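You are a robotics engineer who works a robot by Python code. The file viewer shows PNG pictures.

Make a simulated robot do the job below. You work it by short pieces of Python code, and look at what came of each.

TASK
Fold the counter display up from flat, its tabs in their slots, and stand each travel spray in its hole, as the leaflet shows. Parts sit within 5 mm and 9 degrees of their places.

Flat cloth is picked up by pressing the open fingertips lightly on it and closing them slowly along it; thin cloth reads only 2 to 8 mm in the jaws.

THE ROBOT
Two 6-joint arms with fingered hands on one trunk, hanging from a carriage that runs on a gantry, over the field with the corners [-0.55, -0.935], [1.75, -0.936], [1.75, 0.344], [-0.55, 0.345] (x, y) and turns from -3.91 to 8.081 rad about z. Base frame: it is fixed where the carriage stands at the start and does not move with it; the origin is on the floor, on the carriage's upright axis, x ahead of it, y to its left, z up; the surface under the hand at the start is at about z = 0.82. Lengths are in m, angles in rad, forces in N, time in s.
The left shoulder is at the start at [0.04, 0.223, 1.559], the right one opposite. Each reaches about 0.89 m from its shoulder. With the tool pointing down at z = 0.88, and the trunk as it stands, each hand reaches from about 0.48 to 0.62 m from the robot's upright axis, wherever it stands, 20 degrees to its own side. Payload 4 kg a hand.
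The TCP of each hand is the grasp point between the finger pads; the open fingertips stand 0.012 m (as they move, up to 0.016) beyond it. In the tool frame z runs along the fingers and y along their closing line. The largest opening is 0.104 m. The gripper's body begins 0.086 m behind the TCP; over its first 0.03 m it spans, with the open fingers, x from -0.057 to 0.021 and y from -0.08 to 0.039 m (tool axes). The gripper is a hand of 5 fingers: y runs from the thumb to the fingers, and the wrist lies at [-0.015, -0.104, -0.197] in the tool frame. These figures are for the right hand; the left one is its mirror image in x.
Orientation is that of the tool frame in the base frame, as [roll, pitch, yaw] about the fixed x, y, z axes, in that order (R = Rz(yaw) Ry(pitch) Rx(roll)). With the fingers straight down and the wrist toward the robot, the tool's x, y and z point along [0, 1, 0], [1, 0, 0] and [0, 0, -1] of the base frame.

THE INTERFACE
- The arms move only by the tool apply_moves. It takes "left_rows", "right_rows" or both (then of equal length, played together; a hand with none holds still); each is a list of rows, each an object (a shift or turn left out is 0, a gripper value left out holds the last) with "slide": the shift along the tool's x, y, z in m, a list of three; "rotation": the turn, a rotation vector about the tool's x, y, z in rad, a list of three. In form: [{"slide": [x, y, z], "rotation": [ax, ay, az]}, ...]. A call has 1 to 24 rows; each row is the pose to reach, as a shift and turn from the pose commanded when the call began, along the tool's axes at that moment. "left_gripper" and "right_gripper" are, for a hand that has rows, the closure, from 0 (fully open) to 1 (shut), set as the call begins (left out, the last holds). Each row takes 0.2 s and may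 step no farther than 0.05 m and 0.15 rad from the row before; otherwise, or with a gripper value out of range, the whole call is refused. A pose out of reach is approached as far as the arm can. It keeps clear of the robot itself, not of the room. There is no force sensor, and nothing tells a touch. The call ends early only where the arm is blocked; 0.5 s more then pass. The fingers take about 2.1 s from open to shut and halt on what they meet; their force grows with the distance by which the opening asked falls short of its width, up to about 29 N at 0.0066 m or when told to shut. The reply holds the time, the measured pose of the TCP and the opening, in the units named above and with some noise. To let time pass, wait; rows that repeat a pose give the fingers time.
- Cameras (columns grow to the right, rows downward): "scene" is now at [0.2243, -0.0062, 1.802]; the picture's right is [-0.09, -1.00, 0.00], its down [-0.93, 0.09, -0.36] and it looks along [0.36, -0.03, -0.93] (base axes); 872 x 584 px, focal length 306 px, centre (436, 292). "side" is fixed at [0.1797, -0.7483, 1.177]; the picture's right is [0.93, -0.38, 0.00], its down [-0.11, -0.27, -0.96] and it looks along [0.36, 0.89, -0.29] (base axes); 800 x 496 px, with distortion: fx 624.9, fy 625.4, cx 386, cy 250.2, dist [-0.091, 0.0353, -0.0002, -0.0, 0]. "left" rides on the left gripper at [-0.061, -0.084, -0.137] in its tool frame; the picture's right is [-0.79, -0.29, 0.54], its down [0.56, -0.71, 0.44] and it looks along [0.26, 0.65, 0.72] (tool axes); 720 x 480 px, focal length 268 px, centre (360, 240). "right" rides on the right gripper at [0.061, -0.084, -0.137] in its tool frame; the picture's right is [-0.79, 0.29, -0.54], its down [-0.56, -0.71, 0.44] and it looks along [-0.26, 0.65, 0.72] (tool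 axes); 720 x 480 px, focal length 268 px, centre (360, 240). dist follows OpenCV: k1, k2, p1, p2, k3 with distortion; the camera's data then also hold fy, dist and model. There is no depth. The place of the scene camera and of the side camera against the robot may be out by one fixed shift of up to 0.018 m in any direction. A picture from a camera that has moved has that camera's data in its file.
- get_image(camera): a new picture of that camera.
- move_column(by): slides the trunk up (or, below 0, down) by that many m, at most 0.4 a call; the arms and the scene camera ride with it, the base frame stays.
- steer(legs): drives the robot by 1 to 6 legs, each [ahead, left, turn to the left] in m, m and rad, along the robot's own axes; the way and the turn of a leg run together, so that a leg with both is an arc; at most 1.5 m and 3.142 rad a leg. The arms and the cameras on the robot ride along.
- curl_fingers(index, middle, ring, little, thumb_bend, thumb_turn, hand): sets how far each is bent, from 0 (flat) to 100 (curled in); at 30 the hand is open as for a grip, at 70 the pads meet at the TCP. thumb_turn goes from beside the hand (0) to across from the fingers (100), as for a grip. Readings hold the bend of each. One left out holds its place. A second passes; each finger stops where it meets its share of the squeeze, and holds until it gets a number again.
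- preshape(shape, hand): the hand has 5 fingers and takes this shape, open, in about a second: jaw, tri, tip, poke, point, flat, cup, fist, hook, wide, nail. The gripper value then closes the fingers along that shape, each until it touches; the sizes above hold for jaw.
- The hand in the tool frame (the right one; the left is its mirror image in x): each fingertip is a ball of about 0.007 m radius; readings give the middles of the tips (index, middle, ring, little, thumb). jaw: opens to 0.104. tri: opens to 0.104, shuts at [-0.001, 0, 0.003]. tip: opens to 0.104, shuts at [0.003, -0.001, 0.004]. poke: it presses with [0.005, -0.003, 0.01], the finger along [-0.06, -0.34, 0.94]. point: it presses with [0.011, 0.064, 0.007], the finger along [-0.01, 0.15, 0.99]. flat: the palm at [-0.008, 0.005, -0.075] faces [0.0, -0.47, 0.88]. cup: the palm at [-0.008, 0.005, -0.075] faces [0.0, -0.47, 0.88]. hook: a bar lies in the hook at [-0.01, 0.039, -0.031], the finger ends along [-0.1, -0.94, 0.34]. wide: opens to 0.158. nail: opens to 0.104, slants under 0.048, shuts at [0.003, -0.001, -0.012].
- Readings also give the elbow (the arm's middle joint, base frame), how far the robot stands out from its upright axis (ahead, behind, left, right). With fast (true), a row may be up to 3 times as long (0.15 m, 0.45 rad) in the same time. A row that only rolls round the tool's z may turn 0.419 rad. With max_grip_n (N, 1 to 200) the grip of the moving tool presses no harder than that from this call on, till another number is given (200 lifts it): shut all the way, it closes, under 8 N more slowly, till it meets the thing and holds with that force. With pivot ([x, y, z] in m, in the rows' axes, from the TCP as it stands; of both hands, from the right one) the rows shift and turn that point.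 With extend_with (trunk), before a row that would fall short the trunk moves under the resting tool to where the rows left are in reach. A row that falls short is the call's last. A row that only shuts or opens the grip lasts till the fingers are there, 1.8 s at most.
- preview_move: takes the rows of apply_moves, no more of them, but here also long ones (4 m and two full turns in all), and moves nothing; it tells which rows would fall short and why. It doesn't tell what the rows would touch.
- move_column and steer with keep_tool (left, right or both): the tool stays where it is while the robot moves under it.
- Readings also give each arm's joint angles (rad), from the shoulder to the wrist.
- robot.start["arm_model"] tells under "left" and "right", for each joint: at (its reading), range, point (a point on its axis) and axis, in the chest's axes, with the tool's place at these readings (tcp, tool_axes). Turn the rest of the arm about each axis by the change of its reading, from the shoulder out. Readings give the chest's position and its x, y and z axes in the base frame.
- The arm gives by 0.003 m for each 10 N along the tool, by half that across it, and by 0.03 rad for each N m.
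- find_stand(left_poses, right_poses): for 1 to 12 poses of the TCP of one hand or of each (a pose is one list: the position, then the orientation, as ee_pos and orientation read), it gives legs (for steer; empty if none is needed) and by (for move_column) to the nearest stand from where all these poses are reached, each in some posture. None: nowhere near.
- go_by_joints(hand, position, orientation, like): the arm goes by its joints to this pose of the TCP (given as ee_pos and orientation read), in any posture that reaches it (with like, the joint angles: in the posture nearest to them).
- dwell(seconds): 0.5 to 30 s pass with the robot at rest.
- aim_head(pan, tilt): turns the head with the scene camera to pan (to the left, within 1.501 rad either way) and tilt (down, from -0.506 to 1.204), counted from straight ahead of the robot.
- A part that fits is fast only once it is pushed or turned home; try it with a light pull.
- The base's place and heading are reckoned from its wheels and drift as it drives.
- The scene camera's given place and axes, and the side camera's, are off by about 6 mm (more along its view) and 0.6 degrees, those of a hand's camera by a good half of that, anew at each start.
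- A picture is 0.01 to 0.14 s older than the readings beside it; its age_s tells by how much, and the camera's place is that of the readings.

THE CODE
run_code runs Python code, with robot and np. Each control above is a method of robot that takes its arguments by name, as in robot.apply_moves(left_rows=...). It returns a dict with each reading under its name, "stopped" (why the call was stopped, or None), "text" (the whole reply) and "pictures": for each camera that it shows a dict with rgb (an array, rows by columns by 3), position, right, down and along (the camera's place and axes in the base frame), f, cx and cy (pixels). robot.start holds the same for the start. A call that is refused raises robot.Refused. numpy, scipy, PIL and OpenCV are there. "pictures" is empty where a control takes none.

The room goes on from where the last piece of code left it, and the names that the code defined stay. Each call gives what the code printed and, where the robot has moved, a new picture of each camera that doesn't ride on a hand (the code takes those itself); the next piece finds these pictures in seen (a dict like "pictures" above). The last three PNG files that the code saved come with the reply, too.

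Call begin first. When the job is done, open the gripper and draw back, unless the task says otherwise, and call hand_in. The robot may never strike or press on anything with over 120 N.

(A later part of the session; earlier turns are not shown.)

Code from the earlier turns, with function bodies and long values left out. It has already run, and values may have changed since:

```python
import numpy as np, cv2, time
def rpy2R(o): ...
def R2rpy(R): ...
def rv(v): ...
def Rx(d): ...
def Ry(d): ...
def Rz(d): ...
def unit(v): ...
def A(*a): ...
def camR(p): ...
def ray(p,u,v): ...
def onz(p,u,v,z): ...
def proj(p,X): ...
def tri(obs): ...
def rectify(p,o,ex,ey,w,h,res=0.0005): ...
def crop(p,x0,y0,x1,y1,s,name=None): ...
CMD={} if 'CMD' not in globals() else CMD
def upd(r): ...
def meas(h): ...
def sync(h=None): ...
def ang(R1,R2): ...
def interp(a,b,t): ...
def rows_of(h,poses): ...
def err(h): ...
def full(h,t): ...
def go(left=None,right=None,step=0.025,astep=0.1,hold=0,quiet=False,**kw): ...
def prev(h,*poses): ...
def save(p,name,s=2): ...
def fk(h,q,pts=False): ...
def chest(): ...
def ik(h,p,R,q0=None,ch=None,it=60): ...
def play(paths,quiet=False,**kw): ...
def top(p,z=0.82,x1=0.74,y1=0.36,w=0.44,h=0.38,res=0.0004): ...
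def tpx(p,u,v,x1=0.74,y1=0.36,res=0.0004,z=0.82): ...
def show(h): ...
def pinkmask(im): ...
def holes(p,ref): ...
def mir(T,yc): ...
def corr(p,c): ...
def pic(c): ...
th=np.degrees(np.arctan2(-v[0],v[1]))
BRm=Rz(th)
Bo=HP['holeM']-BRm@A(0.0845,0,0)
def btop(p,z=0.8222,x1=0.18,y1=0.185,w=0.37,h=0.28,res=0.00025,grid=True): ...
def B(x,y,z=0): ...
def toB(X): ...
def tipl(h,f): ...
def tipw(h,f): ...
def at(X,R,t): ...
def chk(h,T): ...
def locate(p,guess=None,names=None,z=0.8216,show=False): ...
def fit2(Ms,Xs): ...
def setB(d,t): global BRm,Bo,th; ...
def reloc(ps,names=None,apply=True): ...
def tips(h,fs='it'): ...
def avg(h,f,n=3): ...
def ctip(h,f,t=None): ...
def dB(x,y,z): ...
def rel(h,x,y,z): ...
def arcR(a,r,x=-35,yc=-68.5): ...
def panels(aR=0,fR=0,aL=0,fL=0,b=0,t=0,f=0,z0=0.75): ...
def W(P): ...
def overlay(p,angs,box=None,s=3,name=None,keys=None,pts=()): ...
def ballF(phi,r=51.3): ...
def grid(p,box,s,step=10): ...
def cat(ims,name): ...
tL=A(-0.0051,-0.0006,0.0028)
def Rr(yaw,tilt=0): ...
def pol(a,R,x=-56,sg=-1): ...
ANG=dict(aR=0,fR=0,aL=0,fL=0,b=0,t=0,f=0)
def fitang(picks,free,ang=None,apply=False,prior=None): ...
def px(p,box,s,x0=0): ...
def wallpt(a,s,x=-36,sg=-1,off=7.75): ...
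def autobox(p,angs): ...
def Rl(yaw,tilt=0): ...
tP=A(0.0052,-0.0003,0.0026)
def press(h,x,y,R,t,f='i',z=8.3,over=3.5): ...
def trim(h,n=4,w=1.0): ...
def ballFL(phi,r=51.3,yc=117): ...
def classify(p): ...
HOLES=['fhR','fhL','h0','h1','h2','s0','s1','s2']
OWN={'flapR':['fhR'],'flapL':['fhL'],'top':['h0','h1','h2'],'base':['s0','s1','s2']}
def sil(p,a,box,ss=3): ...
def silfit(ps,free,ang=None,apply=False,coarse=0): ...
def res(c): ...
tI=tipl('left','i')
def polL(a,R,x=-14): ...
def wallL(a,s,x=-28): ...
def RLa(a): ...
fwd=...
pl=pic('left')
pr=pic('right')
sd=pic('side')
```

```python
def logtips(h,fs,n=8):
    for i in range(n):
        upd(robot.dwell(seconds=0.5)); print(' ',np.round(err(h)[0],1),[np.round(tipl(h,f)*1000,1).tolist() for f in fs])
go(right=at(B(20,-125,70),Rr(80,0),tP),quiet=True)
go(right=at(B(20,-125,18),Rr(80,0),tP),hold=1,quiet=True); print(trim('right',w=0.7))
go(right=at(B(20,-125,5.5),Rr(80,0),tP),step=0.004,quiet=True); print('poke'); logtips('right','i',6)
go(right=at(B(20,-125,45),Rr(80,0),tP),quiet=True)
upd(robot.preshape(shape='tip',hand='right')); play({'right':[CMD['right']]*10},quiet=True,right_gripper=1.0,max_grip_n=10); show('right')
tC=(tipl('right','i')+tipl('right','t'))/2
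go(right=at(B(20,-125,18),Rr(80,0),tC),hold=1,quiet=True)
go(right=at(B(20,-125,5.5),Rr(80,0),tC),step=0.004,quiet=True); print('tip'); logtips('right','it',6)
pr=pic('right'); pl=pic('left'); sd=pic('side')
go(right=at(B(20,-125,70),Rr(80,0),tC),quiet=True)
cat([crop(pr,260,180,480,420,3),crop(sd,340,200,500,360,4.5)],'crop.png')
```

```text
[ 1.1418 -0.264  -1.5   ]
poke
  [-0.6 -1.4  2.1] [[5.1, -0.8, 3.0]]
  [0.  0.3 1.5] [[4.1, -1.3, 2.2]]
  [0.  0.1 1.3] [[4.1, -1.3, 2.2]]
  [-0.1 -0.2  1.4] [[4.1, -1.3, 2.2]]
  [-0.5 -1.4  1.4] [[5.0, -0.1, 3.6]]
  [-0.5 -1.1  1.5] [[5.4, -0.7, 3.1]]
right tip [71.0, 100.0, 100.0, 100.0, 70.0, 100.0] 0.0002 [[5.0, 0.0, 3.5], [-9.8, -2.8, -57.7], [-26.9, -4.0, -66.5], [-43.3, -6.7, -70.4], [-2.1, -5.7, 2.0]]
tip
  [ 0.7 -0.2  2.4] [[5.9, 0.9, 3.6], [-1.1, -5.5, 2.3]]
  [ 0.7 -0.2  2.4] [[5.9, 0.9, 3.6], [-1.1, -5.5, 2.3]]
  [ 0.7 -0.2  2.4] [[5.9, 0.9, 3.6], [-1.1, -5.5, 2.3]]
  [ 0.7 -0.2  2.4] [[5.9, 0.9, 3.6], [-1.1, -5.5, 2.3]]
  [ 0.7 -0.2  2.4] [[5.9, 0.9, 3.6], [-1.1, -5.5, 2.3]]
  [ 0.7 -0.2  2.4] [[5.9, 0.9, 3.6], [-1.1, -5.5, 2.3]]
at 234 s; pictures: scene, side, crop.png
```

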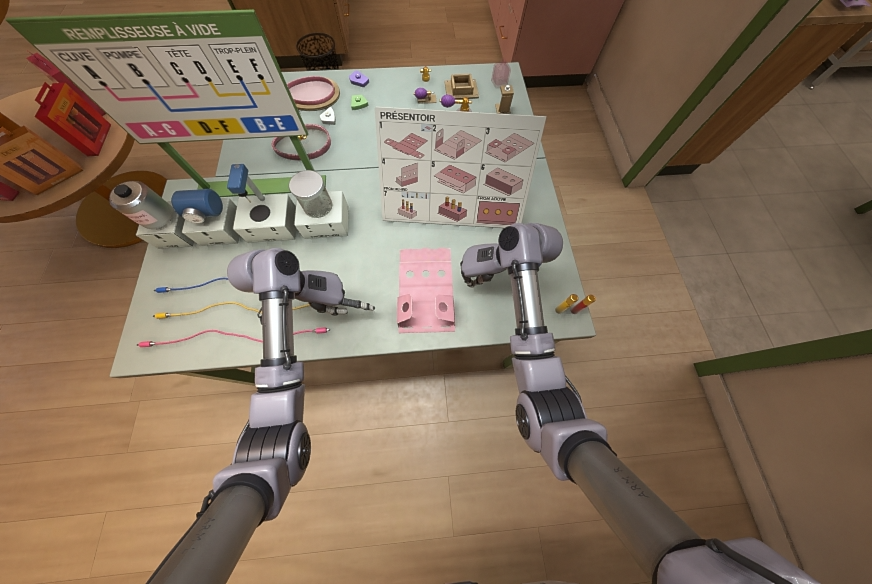

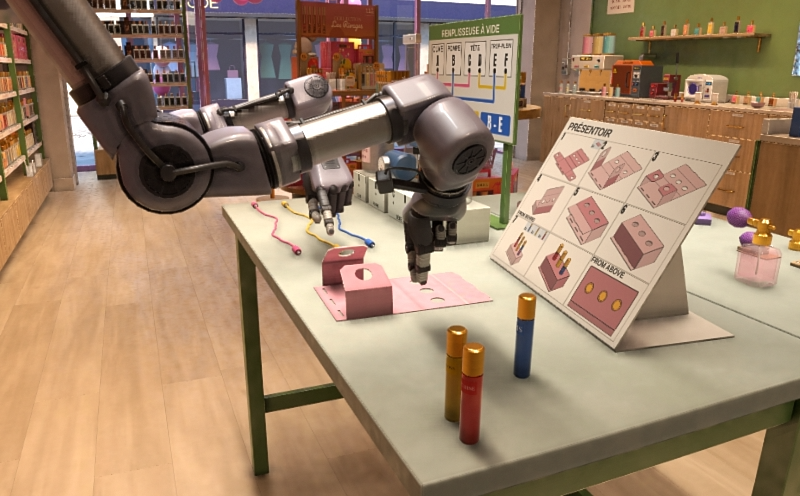

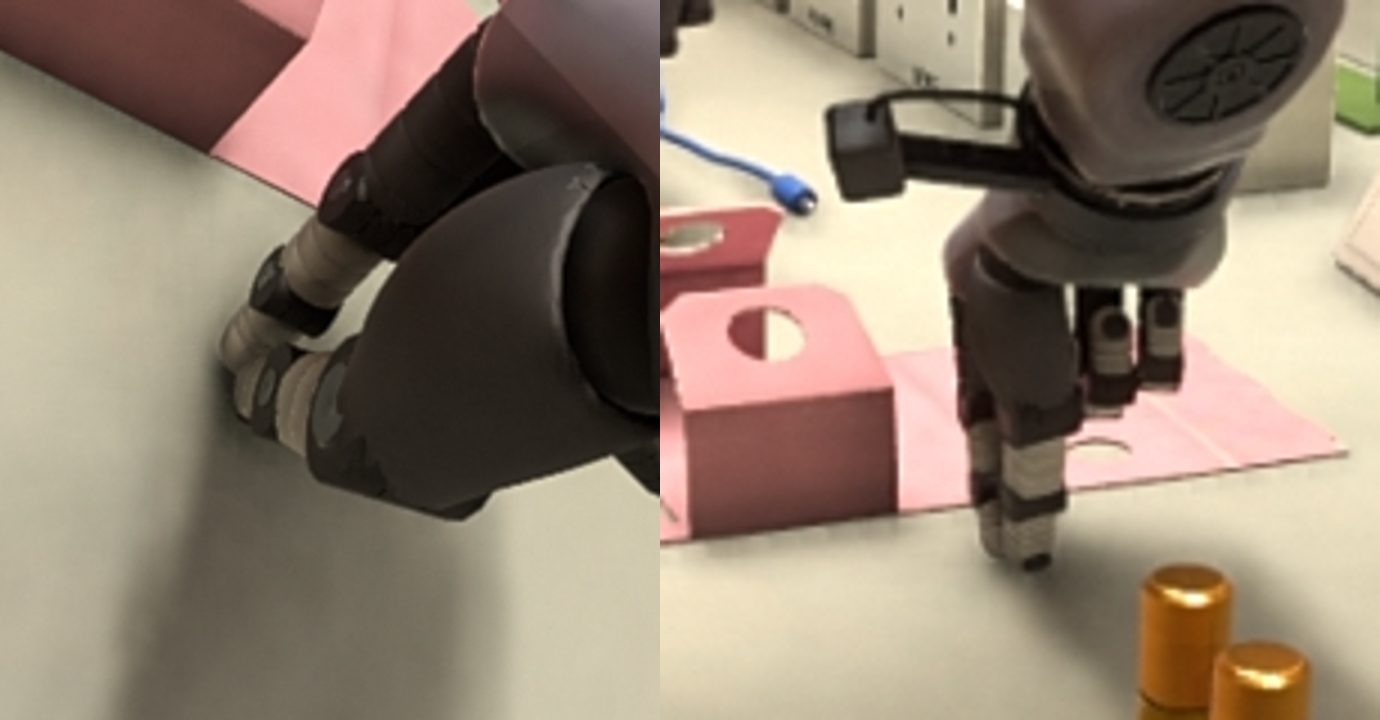

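```python
go(left=at(B(10,130,110),Rl(85,0),tI),right=at(B(-20,-110,120),Rr(85,-8),tC),quiet=True)
upd(robot.preshape(shape='poke',hand='right')); upd(robot.preshape(shape='poke',hand='left')); 
play({'left':[CMD['left']]*4,'right':[CMD['right']]*4},quiet=True,max_grip_n=200); upd(robot.dwell(seconds=1)); show('left'); show('right')
def flappt(w,be,d,x,sg,off=7.75):
    u=lambda a:A(0,sg*np.cos(np.radians(a)),np.sin(np.radians(a))); n=lambda a:A(0,sg*np.sin(np.radians(a)),-np.cos(np.radians(a)))
    return B(*(A(x,sg*75,0.75)+42*u(w)+d*u(w+be)+off*n(w+be)))
RL=Rl(88,-17); RR=Rr(88,-8)
TLs=[at(B(34,60,110),RL,tL),at(B(34,40,50),RL,tL)]
path=[(95.5,45),(95.5,56),(95,64),(94.5,72),(94,80),(93,88),(92,96),(91,104),(90,111)]
P=[at(flappt(w,b,34,-58,-1),RR,tP) for w,b in path]
print(prev('left',*TLs,at(B(34,40,5),RL,tL))[:200]); print(prev('right',*P,at(flappt(88,128,34,-58,-1),RR,tP))[:200])
```

```text
left poke [72.0, 93.0, 95.0, 96.0, 100.0, 100.0] 0.0 [[-5.3, -0.5, 2.8], [9.7, -3.7, -47.5], [25.8, -7.3, -55.6], [42.1, -10.0, -61.5], [-6.3, -2.9, -40.3]]
right poke [71.0, 93.0, 95.0, 96.0, 100.0, 100.0] 0.0002 [[4.7, -0.8, 3.2], [-10.1, -4.6, -46.6], [-26.0, -7.6, -55.0], [-42.5, -10.2, -61.5], [6.1, -2.8, -40.9]]
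every row is in reach
left fingertips at the last pose, as now bent (base frame): [[0.551, 0.142, 0.827], [0.566, 0.16, 0.873], [0.582, 0.165, 0.88], [0.598, 0.17, 0.886], [0.55, 0.158, 0.868]]
right hand would fall short: row 2, 3, 4, 5, 6, 7, 8, 9 (row 2: the arm would meet the robot's body; short by 0.01 m and 0.0 rad; another posture of the arm reaches the last pose; with extend_with the
at 240 s; pictures: scene, side
```

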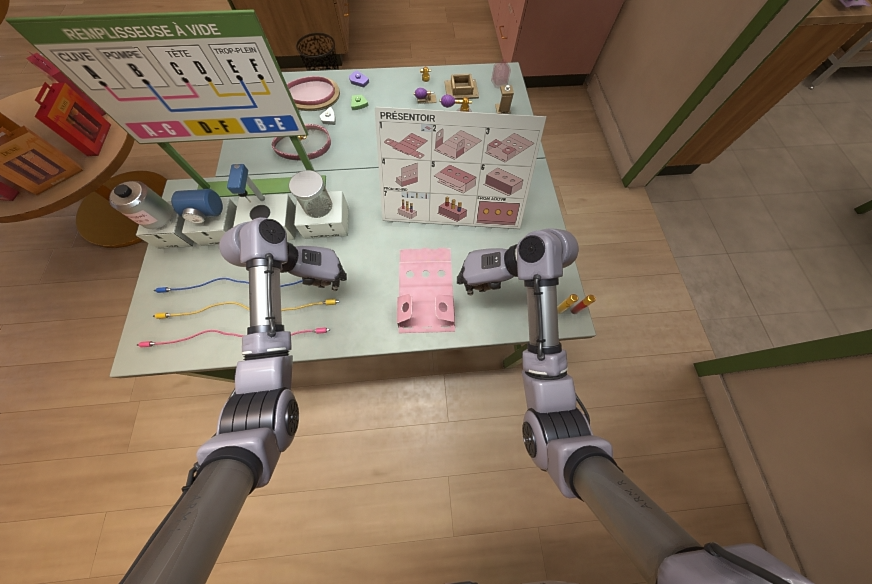

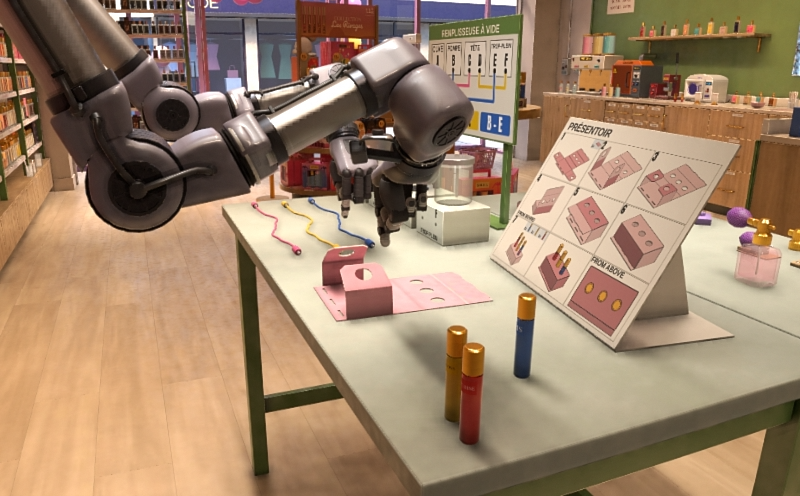

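```python
cp,cR=chest()
for dy in [0,0.02,0.035]:
  for dx in [0,-0.04]:
    ch=(cp+A(dx,dy,0),cR)
    print(dx,dy,[np.round(ik('right',*T,ch=ch)[0][[0,1,3]],2).tolist() for T in (P[1],P[5],P[-1])],[np.round(ik('left',*at(B(34,y,5),RL,tL),ch=ch)[0][[0,1,3]],2).tolist() for y in (40,55)])
```

```text
0 0 [[0.23, -0.21, 1.6], [0.23, -0.22, 1.55], [0.23, -0.21, 1.51]] [[0.85, -0.13, 0.33], [0.82, -0.1, 0.39]]
-0.04 0 [[0.35, -0.18, 1.43], [0.36, -0.19, 1.38], [0.36, -0.18, 1.34]] [[1.01, -0.12, 0.07], [1.01, -0.1, 0.07]]
0 0.02 [[0.23, -0.16, 1.62], [0.23, -0.17, 1.56], [0.23, -0.16, 1.53]] [[0.85, -0.16, 0.33], [0.85, -0.13, 0.33]]
-0.04 0.02 [[0.35, -0.14, 1.45], [0.35, -0.14, 1.39], [0.35, -0.14, 1.35]] [[1.01, -0.15, 0.07], [1.01, -0.12, 0.07]]
0 0.035 [[0.23, -0.11, 1.63], [0.23, -0.13, 1.57], [0.23, -0.12, 1.54]] [[0.88, -0.18, 0.26], [0.85, -0.16, 0.33]]
-0.04 0.035 [[0.35, -0.1, 1.46], [0.35, -0.11, 1.4], [0.35, -0.1, 1.36]] [[1.01, -0.17, 0.07], [1.01, -0.15, 0.07]]
at 240 s; pictures: none, as the robot has not moved
```

```python
upd(robot.move_column(by=-0.03,keep_tool='both')); r=upd(robot.steer(legs=[[0.0,0.022,0]],keep_tool='both')); print(r['chest position']); sync()
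RL=Rl(84,-17); RR=Rr(88,-8)
go(left=at(B(37,65,110),RL,tL),right=at(B(-58,-85,105),RR,tP),quiet=True)
go(left=at(B(37,45,55),RL,tL),right=at(B(-58,-70,85),RR,tP),hold=2,quiet=True); print(trim('left',w=0.7),trim('right',w=0.7))
pl=pic('left');pr=pic('right'); silfit([pl,pr],['dx','dy','dth','fL','aL','aR','fR'],apply=True)
P=[at(flappt(w,b,34,-58,-1),RR,tP) for w,b in path]
print(prev('left',at(B(37,45,5),RL,tL))[:100]); print(prev('right',*P,at(flappt(88,128,34,-58,-1),RR,tP))[:100])
cat([overlay(pl,ANG,box=(330,40,640,400),s=2.2),overlay(pr,ANG,box=(120,60,450,420),s=2.2)],'crop.png')
```

```text
[-0.0002, 0.141, 1.3544]
[-3.1207  0.4011 -1.1531] [-2.1248 -0.729   0.6836]
['left', 'right'] {'dx': -1.0, 'dy': -0.8, 'dth': -0.1, 'fL': 46.0, 'aL': 91.5, 'aR': 103.5, 'fR': 47.3}
every row is in reach
left fingertips at the last pose, as now bent (base frame): [[0.553, 0.145, 0.
every row is in reach
right fingertips at the last pose, as now bent (base frame): [[0.452, 0.06, 0.
at 246 s; pictures: scene, side, crop.png
```

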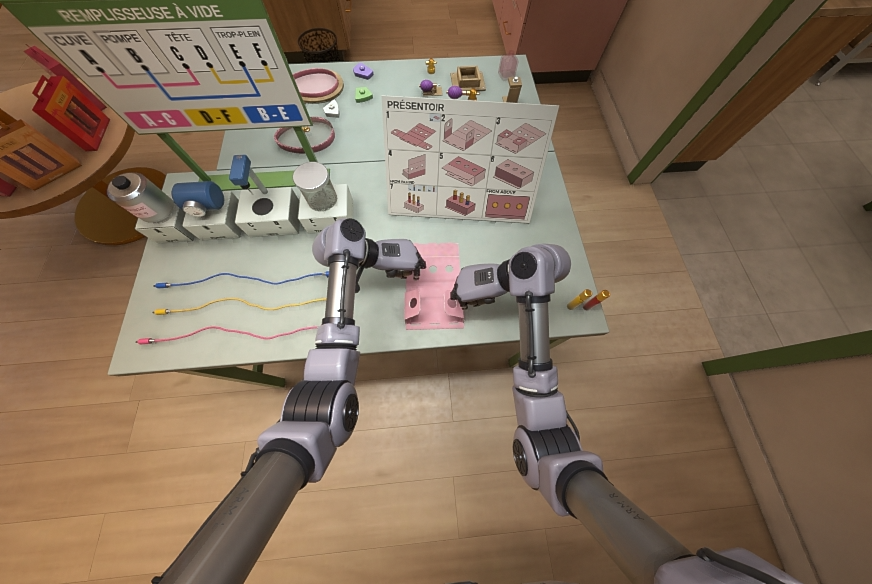

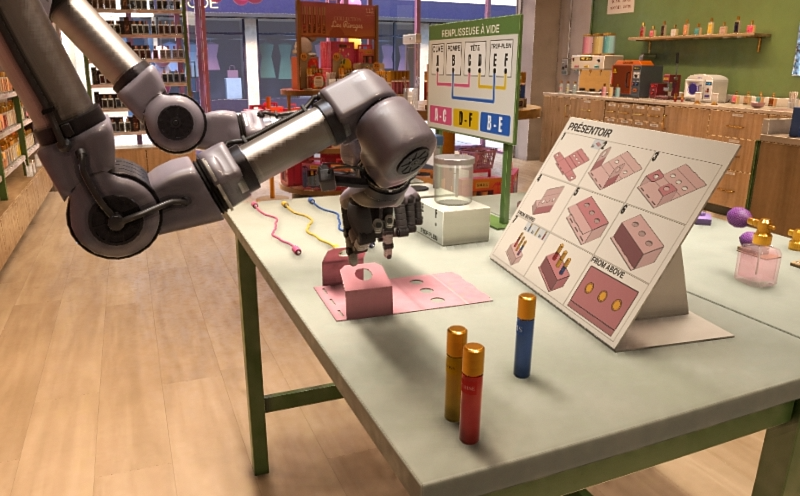

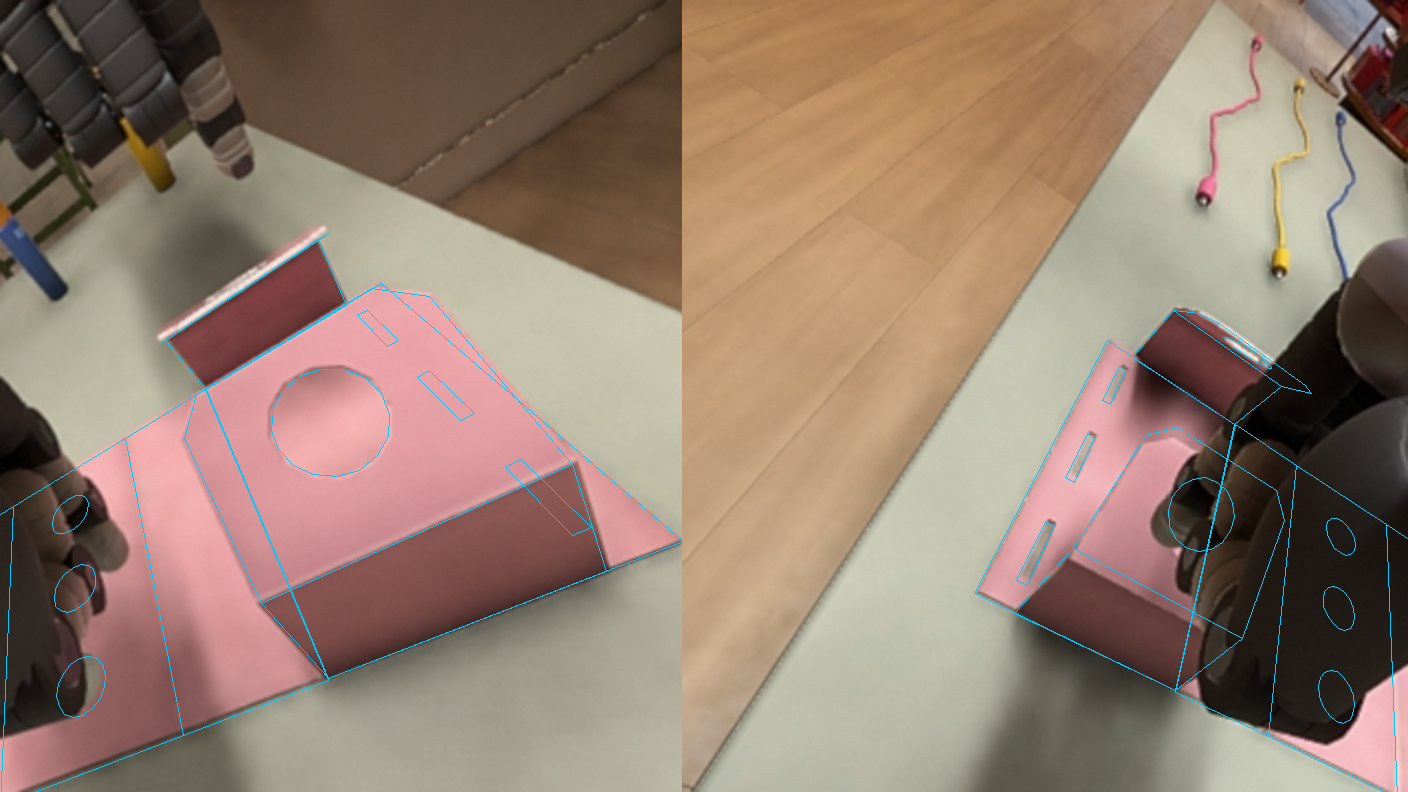

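```python
def labels(p,a,box,ss=2):
    pn=panels(**{k:a[k] for k in ANG}); Rm=BRm@Rz(a['dth']); o=B(a['dx'],a['dy'],a['dz']); c=Rm.T@(np.array(p['position'])-o)*1000
    M=np.zeros(((box[3]-box[1])*ss,(box[2]-box[0])*ss),np.uint8)
    f=lambda V:np.round(((proj(p,o+V@Rm.T/1000)-A(box[0],box[1])+0.5)*ss-0.5)*16).clip(-2e6,2e6).astype(np.int32)
    ks=[k for k in pn if k not in HOLES]
    def key(k):
        V=pn[k]; m=V.mean(0)
        if V[:,2].max()<3: return 1e6
        if k=='top' and m[2]<60 and m[0]<0 and c[2]>60: return -1e6
        return np.linalg.norm(m-c)
    for k in sorted(ks,key=key,reverse=True): cv2.fillPoly(M,[f(pn[k])]+[f(pn[h]) for h in OWN.get(k,[])],ks.index(k)+1,cv2.LINE_8,4)
    return M
def silfit(ps,free,ang=None,apply=False,coarse=0,lam=12.0):
    a0=dict(ang or ANG); a0.update(dx=0,dy=0,dth=0,dz=0); D=[]
    for p in ps:
        b=autobox(p,{k:a0[k] for k in ANG}); H,Wd=p['rgb'].shape[:2]; b=(max(0,b[0]-15),max(0,b[1]-15),min(Wd,b[2]+15),min(H,b[3]+15))
        c,t=classify(p); dist=np.linalg.norm(np.array(p['position'])-Bo)/p['f']*1000; ss=2 if p['cam']!='side' else 3
        up=lambda I:cv2.resize(I[b[1]:b[3],b[0]:b[2]].astype(np.float32),None,fx=ss,fy=ss,interpolation=cv2.INTER_LINEAR).ravel()
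        c=up(c); t=up(t); g=up(np.log(p['rgb'].astype(np.float32)[...,:2].mean(2)+10))
        D.append((p,b,ss,c-t,c,c*g,float((c*g*g).sum()),min(dist,1.3)/ss**2))
    def cost(x):
        a=dict(a0); a.update(zip(free,x)); tot=sum(0.02*(xi-a0[k])**2 for xi,k in zip(x,free))
        for p,b,ss,w,c,cg,gg,d in D:
            L=labels(p,a,b,ss).ravel(); n=np.bincount(L,c,10); m=np.bincount(L,cg,10)
            tot+=d*(-np.bincount(L,w,10)[1:].sum()+lam*0.5*(gg-(m*m/(n+1e-6)).sum()))
        return tot
    x=np.array([a0[k] for k in free],float); sc=np.array([1 if k in('dx','dy','dz') else 0.6 if k=='dth' else 2 for k in free]); best=cost(x); I=np.eye(len(x))
    dirs=[I[i] for i in range(len(x))]+[I[i]+s_*I[j] for i in range(len(x)) for j in range(i) for s_ in (1,-1) if (free[i][0]=='d')==(free[j][0]=='d')]
    for st in ([8,4] if coarse else [])+[2,1,0.5,0.25]:
        for it in range(8):
            imp=False
            for d in dirs:
                for s_ in (1,-1):
                    c=cost(x+s_*st*sc*d)
                    if c<best-1e-3: best=c; x=x+s_*st*sc*d; imp=True; break
            if not imp: break
    a=dict(a0); a.update(zip(free,x)); print([p['cam'] for p in ps],{k:round(float(a[k]),1) for k in free})
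    if apply:
        for k in ANG: ANG[k]=float(a[k])
        setB(A(a['dx'],a['dy']),a['dth'])
    return a
t0=time.time(); silfit([pl,pr],['dx','dy','dth','fL','aL','aR','fR'],dict(ANG,aR=98,fR=55),apply=True); print(time.time()-t0)
press('left',37,45,RL,tL,over=3)
P=[at(flappt(w,b,34,-58,-1),RR,tP) for w,b in path]
go(right=P[0],step=0.01,quiet=True)
for seg in [P[1:5],P[5:]]:
    play({'right':seg},quiet=True); print(np.round(ctip('right','i',tP),1),tips('right','i'),np.round(tipl('right','i')*1000,1),'L',np.round(tipl('left','i')*1000,1))
pl=pic('left');pr=pic('right'); sd=pic('side'); a=silfit([pl,pr,sd],['dx','dy','dth','aR','fR'],dict(ANG,aR=95,fR=105),apply=True,coarse=1)
def tri3(bl=(330,40,640,400),br=(120,120,450,480),name='crop.png',pts=()):
    cat([overlay(pl,ANG,box=bl,s=1.9,pts=pts),overlay(pr,ANG,box=br,s=1.9,pts=pts),overlay(sd,ANG,box=(305,220,415,335),s=6,pts=pts)],name)
tri3(pts=[tipw('right','i')])
```

```text
['left', 'right'] {'dx': 0.0, 'dy': 0.0, 'dth': 0.0, 'fL': 44.0, 'aL': 91.5, 'aR': 98.0, 'fR': 50.5}
8.349375009536743
press left [38.6 44.6  8.2] [ 1.8 -0.4  2.8] [-5.3 -0.5  2.8]
[-58.  -39.1  53.9] i=[-58.3 -40.3  54.5] [ 4.7 -0.8  3.2] L [-5.1 -9.4 -0.9]
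[-58.  -40.5  37.8] i=[-58.4 -37.6  38.3] [6.3 1.5 3.3] L [-5.1 -8.  -0.8]
['left', 'right', 'side'] {'dx': -0.8, 'dy': 5.5, 'dth': 1.1, 'aR': 92.5, 'fR': 69.5}
at 253 s; pictures: scene, side, crop.png
```

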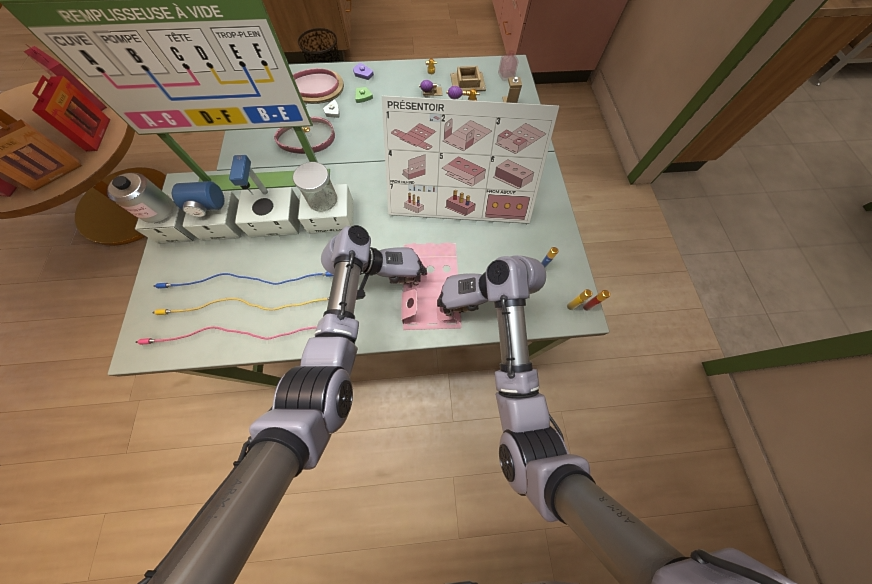

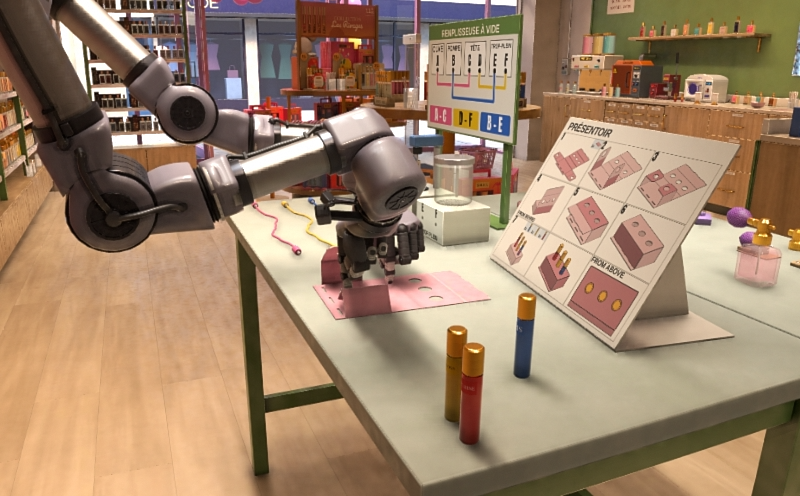

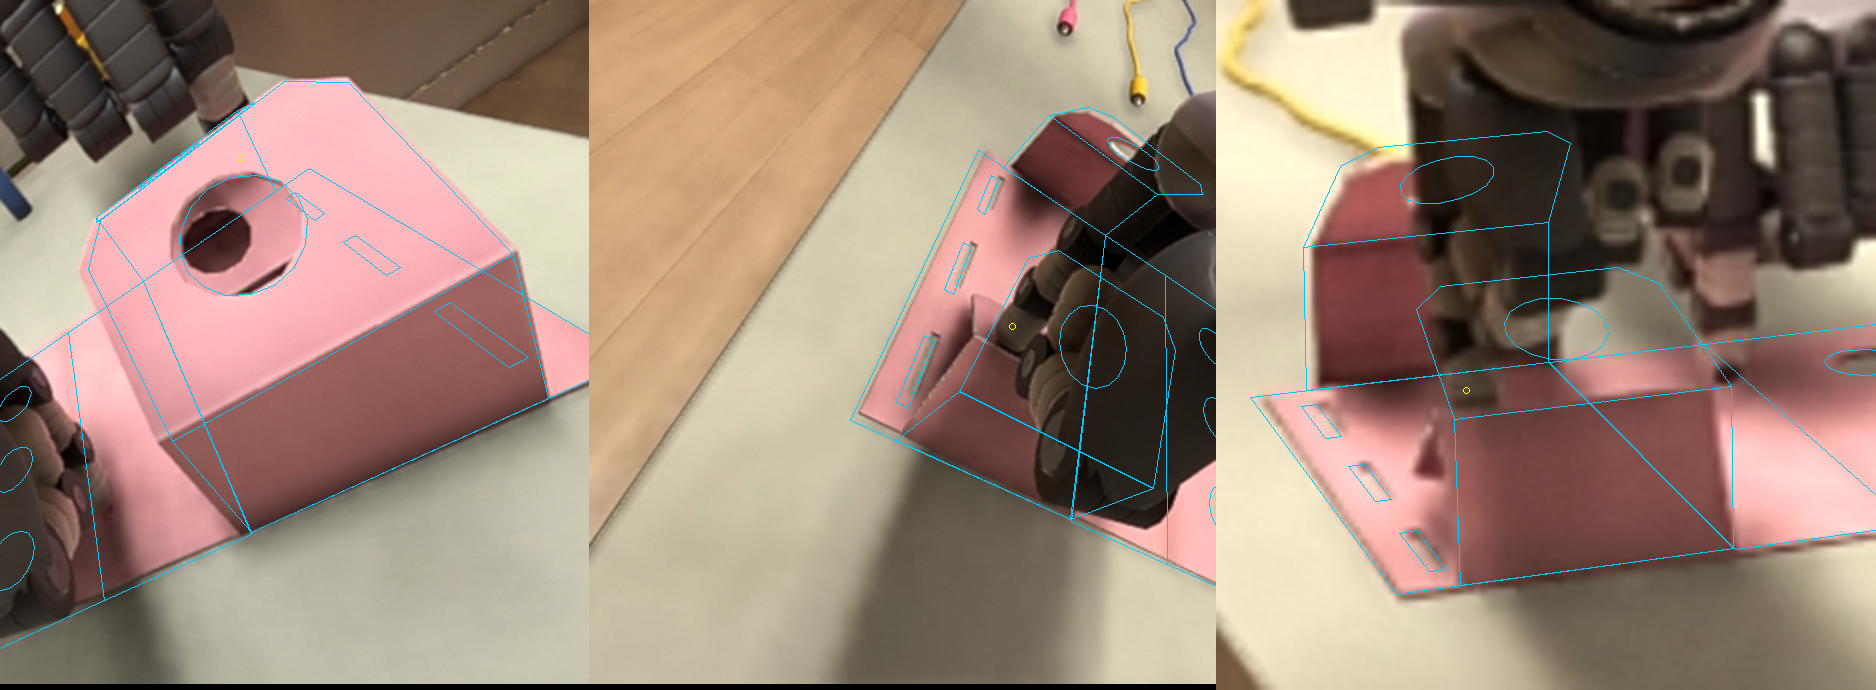

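```python
f2=px(pr,(120,120),1.9,589); f3=px(sd,(305,220),6,1216)
k=[f2('wallR',3,903,433),f2('wallR',2,975,337),f2('base',2,859,412),f2('base',3,988,152),f2('wallL',3,1012,170),f2('s2',None,921,370),f2('s1',None,964,265),f3('wallR',3,1458,585),f3('wallR',0,1733,547),f3('wallR',1,1714,390),f3('base',2,1400,595),f3('base',3,1262,397),f3('flapR',4,1414,474)]
a=fitang(k,['dx','dy','dth','aR','fR'],dict(ANG,aR=115,fR=90),apply=True); print(tips('right','i'))
cat([overlay(pr,ANG,box=(240,180,420,400),s=4,pts=[tipw('right','i')]),overlay(sd,ANG,box=(320,255,410,330),s=11,pts=[tipw('right','i')])],'crop.png')
```

```text
{'dx': 2.7, 'dy': 0.8, 'dth': -1.4, 'aR': 119.3, 'fR': 100.7} res [-0.7  0.7  0.3 -0.  -1.1  0.3 -0.5 -0.  -0.1 -0.4  1.1 -2.2  0.9  0.7  0.4 -0.6  0.4 -0.  -0.8 -1.5 -0.6 -1.   0.3 -0.8  0.2 -0. ]
i=[-60.  -44.3  38.3]
at 253 s; pictures: crop.png
```

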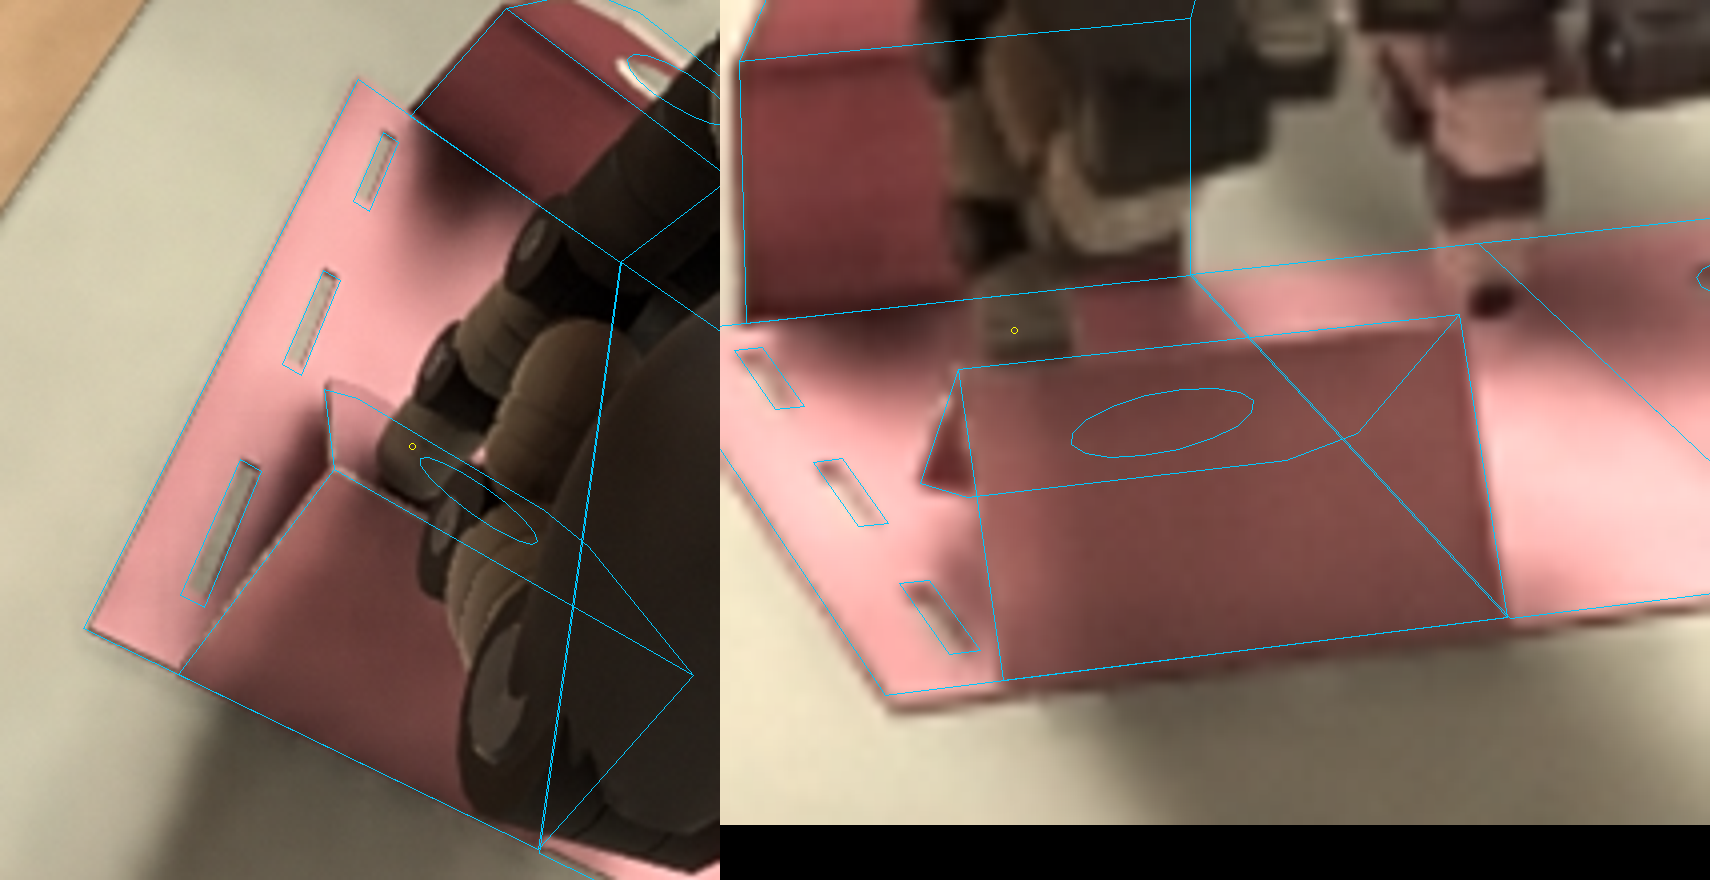

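```python
def goto_tip(h,X,R,t,**kw): return go(**{h:at(B(*X),R,t)},quiet=True,**kw)
print(ctip('right','i',tP))
P=[at(B(-58,y,z),RR,tP) for y,z in [(-42,38),(-37,36.5),(-33,34),(-31.5,30),(-32,27),(-34,25),(-37,24.2),(-39.5,24)]]
play({'right':P+[P[-1]]},quiet=True); print(np.round(ctip('right','i',tP),1),tips('right','i'),np.round(tipl('right','i')*1000,1),'L',np.round(tipl('left','i')*1000,1))
pl=pic('left');pr=pic('right'); sd=pic('side'); ANG.update(aR=101,fR=126)
cat([overlay(pr,ANG,box=(240,180,420,400),s=4,pts=[tipw('right','i')]),overlay(sd,ANG,box=(320,255,410,330),s=11,pts=[tipw('right','i')])],'crop.png')
```

```text
[-59.6331 -47.1895  37.8007]
NOTE {'right hand out of reach, approached as far as the arm can': "row 4 (row 4: the arm would meet the robot's body; short by 0.006 m and 0.0 rad)"}
STOPPED None
right err [ 0.1667  4.8491 11.0836] [-0.1485  0.3004 -0.1721]
[-58.1 -34.6  35.1] i=[-57.9 -37.1  34.6] [ 4.9 -2.8  2.8] L [-5.6 -8.8 -1.1]
at 254 s; pictures: scene, side, crop.png
```

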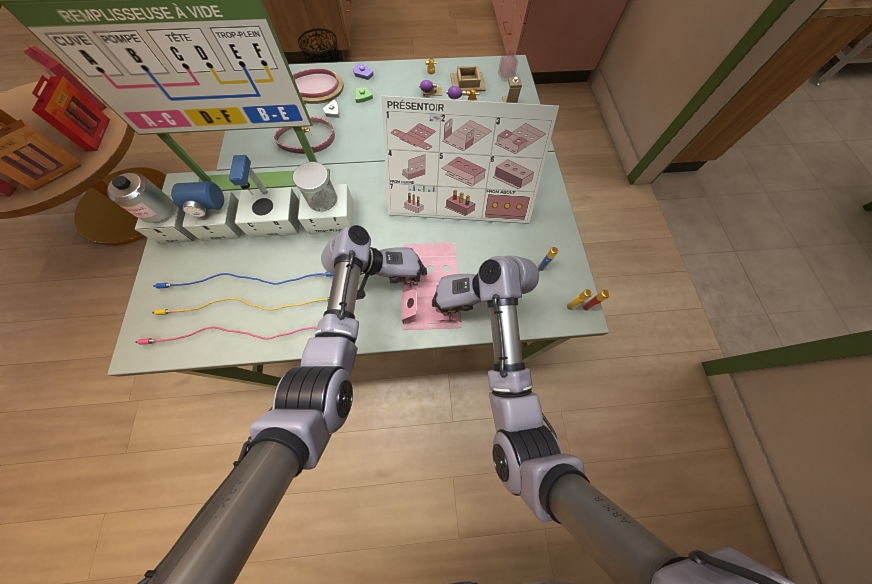

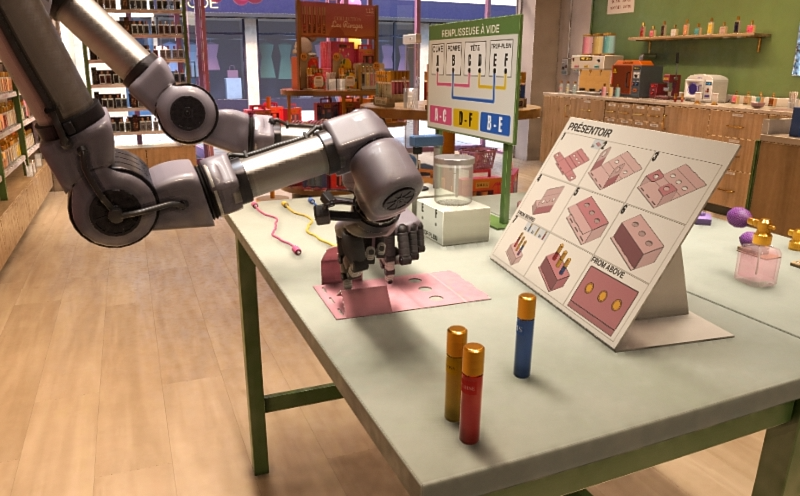

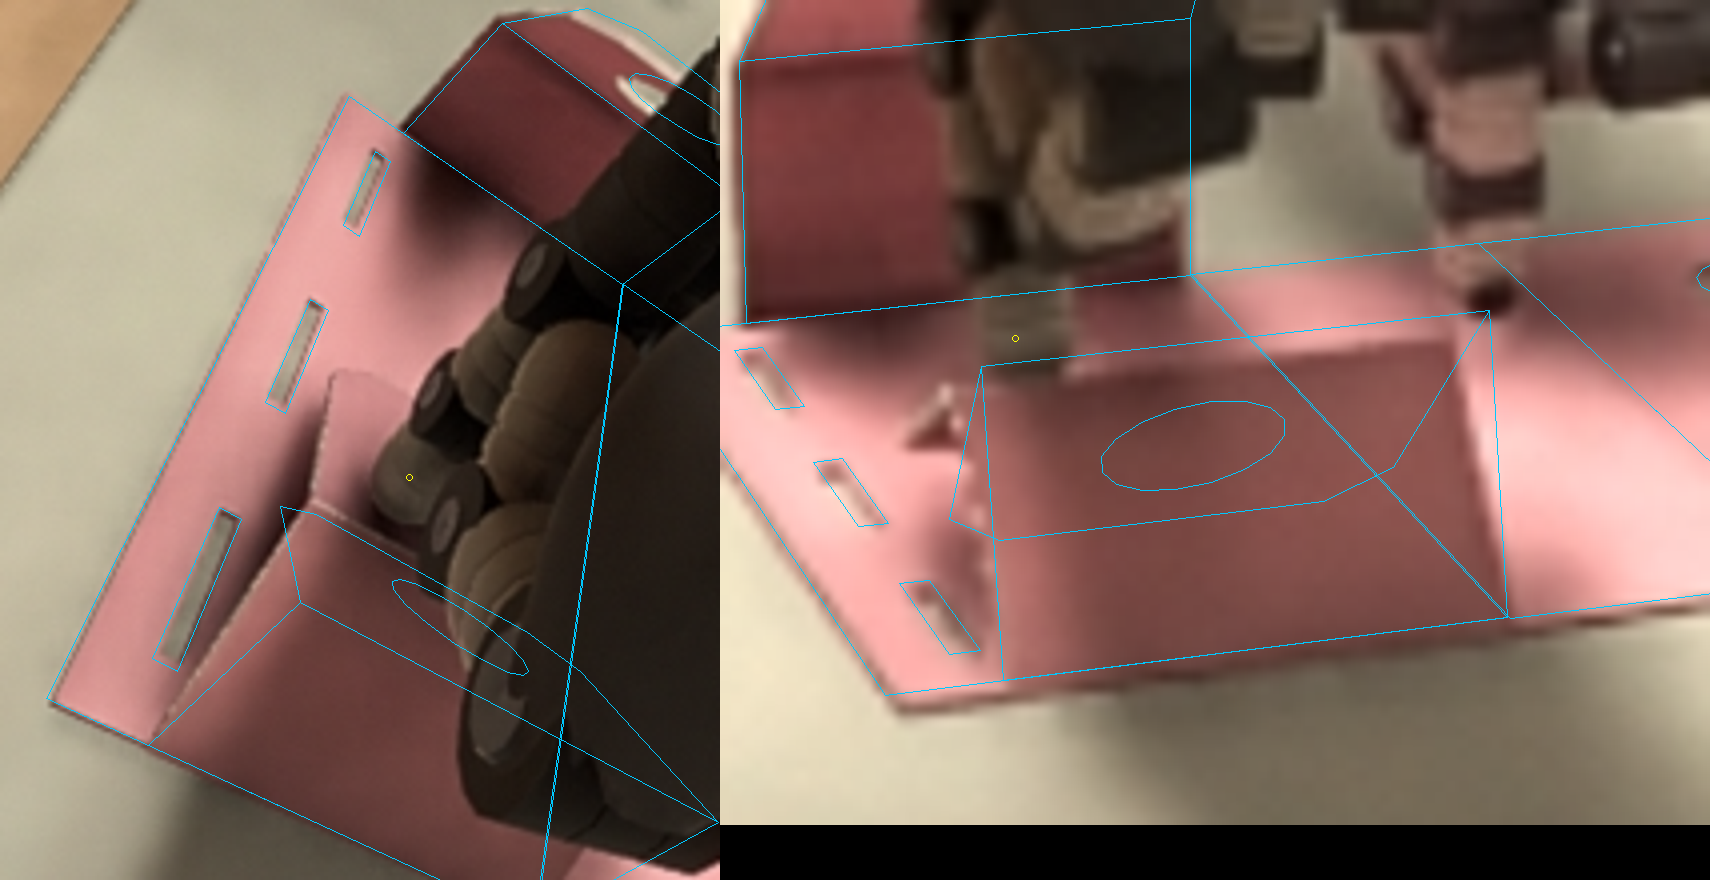

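```python
go(right=at(B(-58,-42,50),RR,tP),step=0.005,quiet=True)
go(right=at(B(-58,-48,85),RR,tP),left=rel('left',0,0,14),step=0.007,quiet=True)
go(right=at(B(-50,-90,100),Rr(88,-15),tP),left=at(B(37,75,75),RL,tL),hold=2,quiet=True)
pl=pic('left');pr=pic('right'); sd=pic('side'); a=silfit([pl,pr,sd],['dx','dy','dth','aR','fR','aL','fL'],dict(ANG,aR=96,fR=68,aL=91,fL=48),apply=True)
tri3(bl=(330,60,640,420),br=(150,90,450,450))
```

```text
['left', 'right', 'side'] {'dx': -1.8, 'dy': 0.5, 'dth': 0.8, 'aR': 98.5, 'fR': 63.0, 'aL': 91.0, 'fL': 47.5}
at 258 s; pictures: scene, side, crop.png
```

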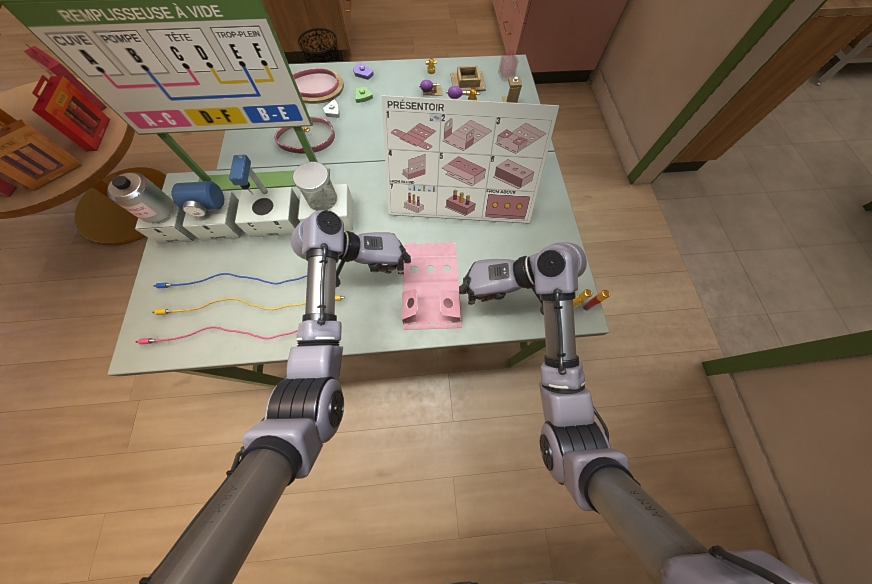

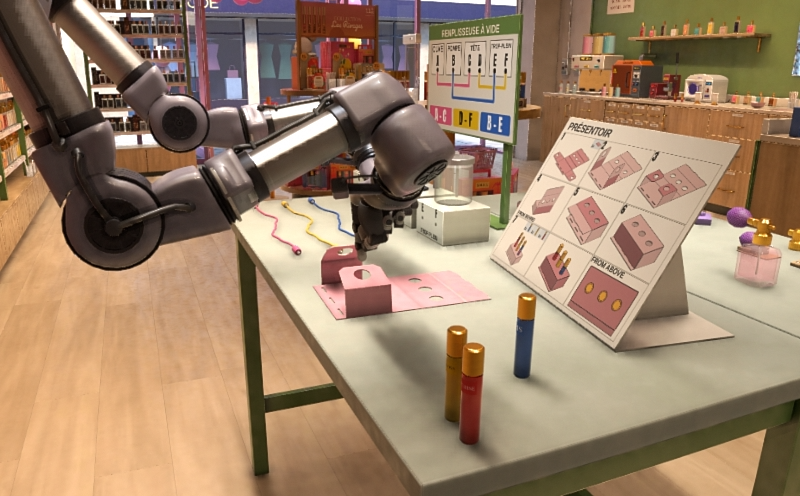

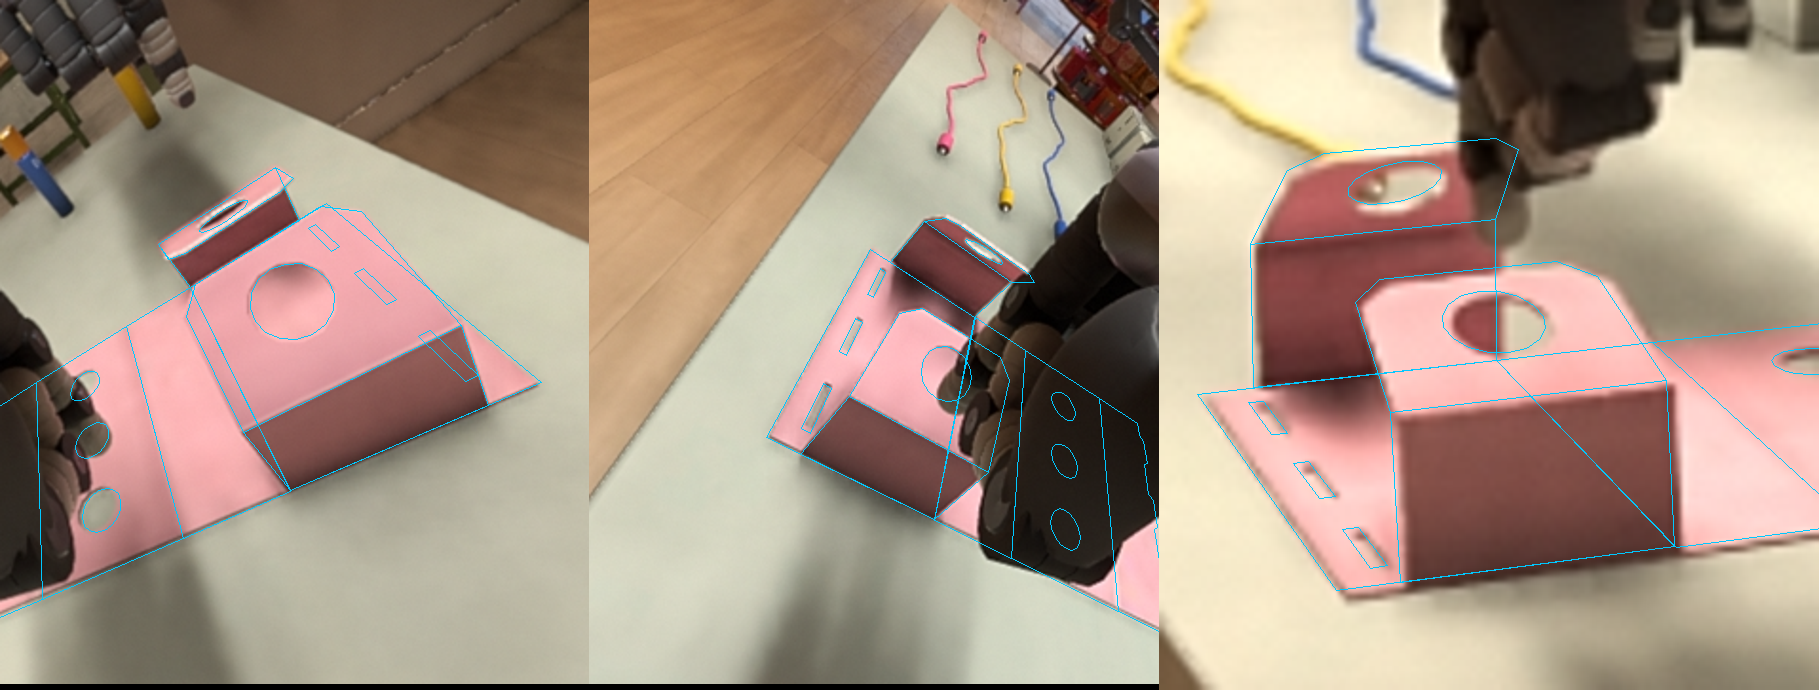

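```python
upd(robot.preshape(shape='tip',hand='left')); play({'left':[CMD['left']]*10},quiet=True,left_gripper=1.0,max_grip_n=12); show('left')
tH=tipl('left','t'); RL=Rl(84,-13); RR=Rr(88,-18)
pathR=[(-22,78),(-21,66),(-20,56),(-19,46),(-19,36),(-19,28),(-20,22),(-23,18.5),(-27,18),(-31,18),(-35,18),(-38.5,18)]
P=[at(B(-57,y,z),RR,tP) for y,z in pathR]
print(prev('left',at(B(37,62,30),RL,tH),at(B(37,62,4),RL,tH))[:150]); print(prev('right',*P)[:150])
```

```text
left tip [71.0, 98.0, 100.0, 100.0, 70.0, 100.0] 0.0002 [[-5.4, 0.2, 2.8], [10.1, -2.6, -54.8], [27.5, -4.5, -63.6], [43.2, -7.4, -68.2], [4.4, -3.1, 2.7]]
every row is in reach
left fingertips at the last pose, as now bent (base frame): [[0.544, 0.162, 0.825], [0.559, 0.183, 0.878], [0.575, 0.187, 0.885]
every row is in reach
right fingertips at the last pose, as now bent (base frame): [[0.455, 0.073, 0.838], [0.469, 0.053, 0.884], [0.484, 0.047, 0.891
at 265 s; pictures: scene, side
```

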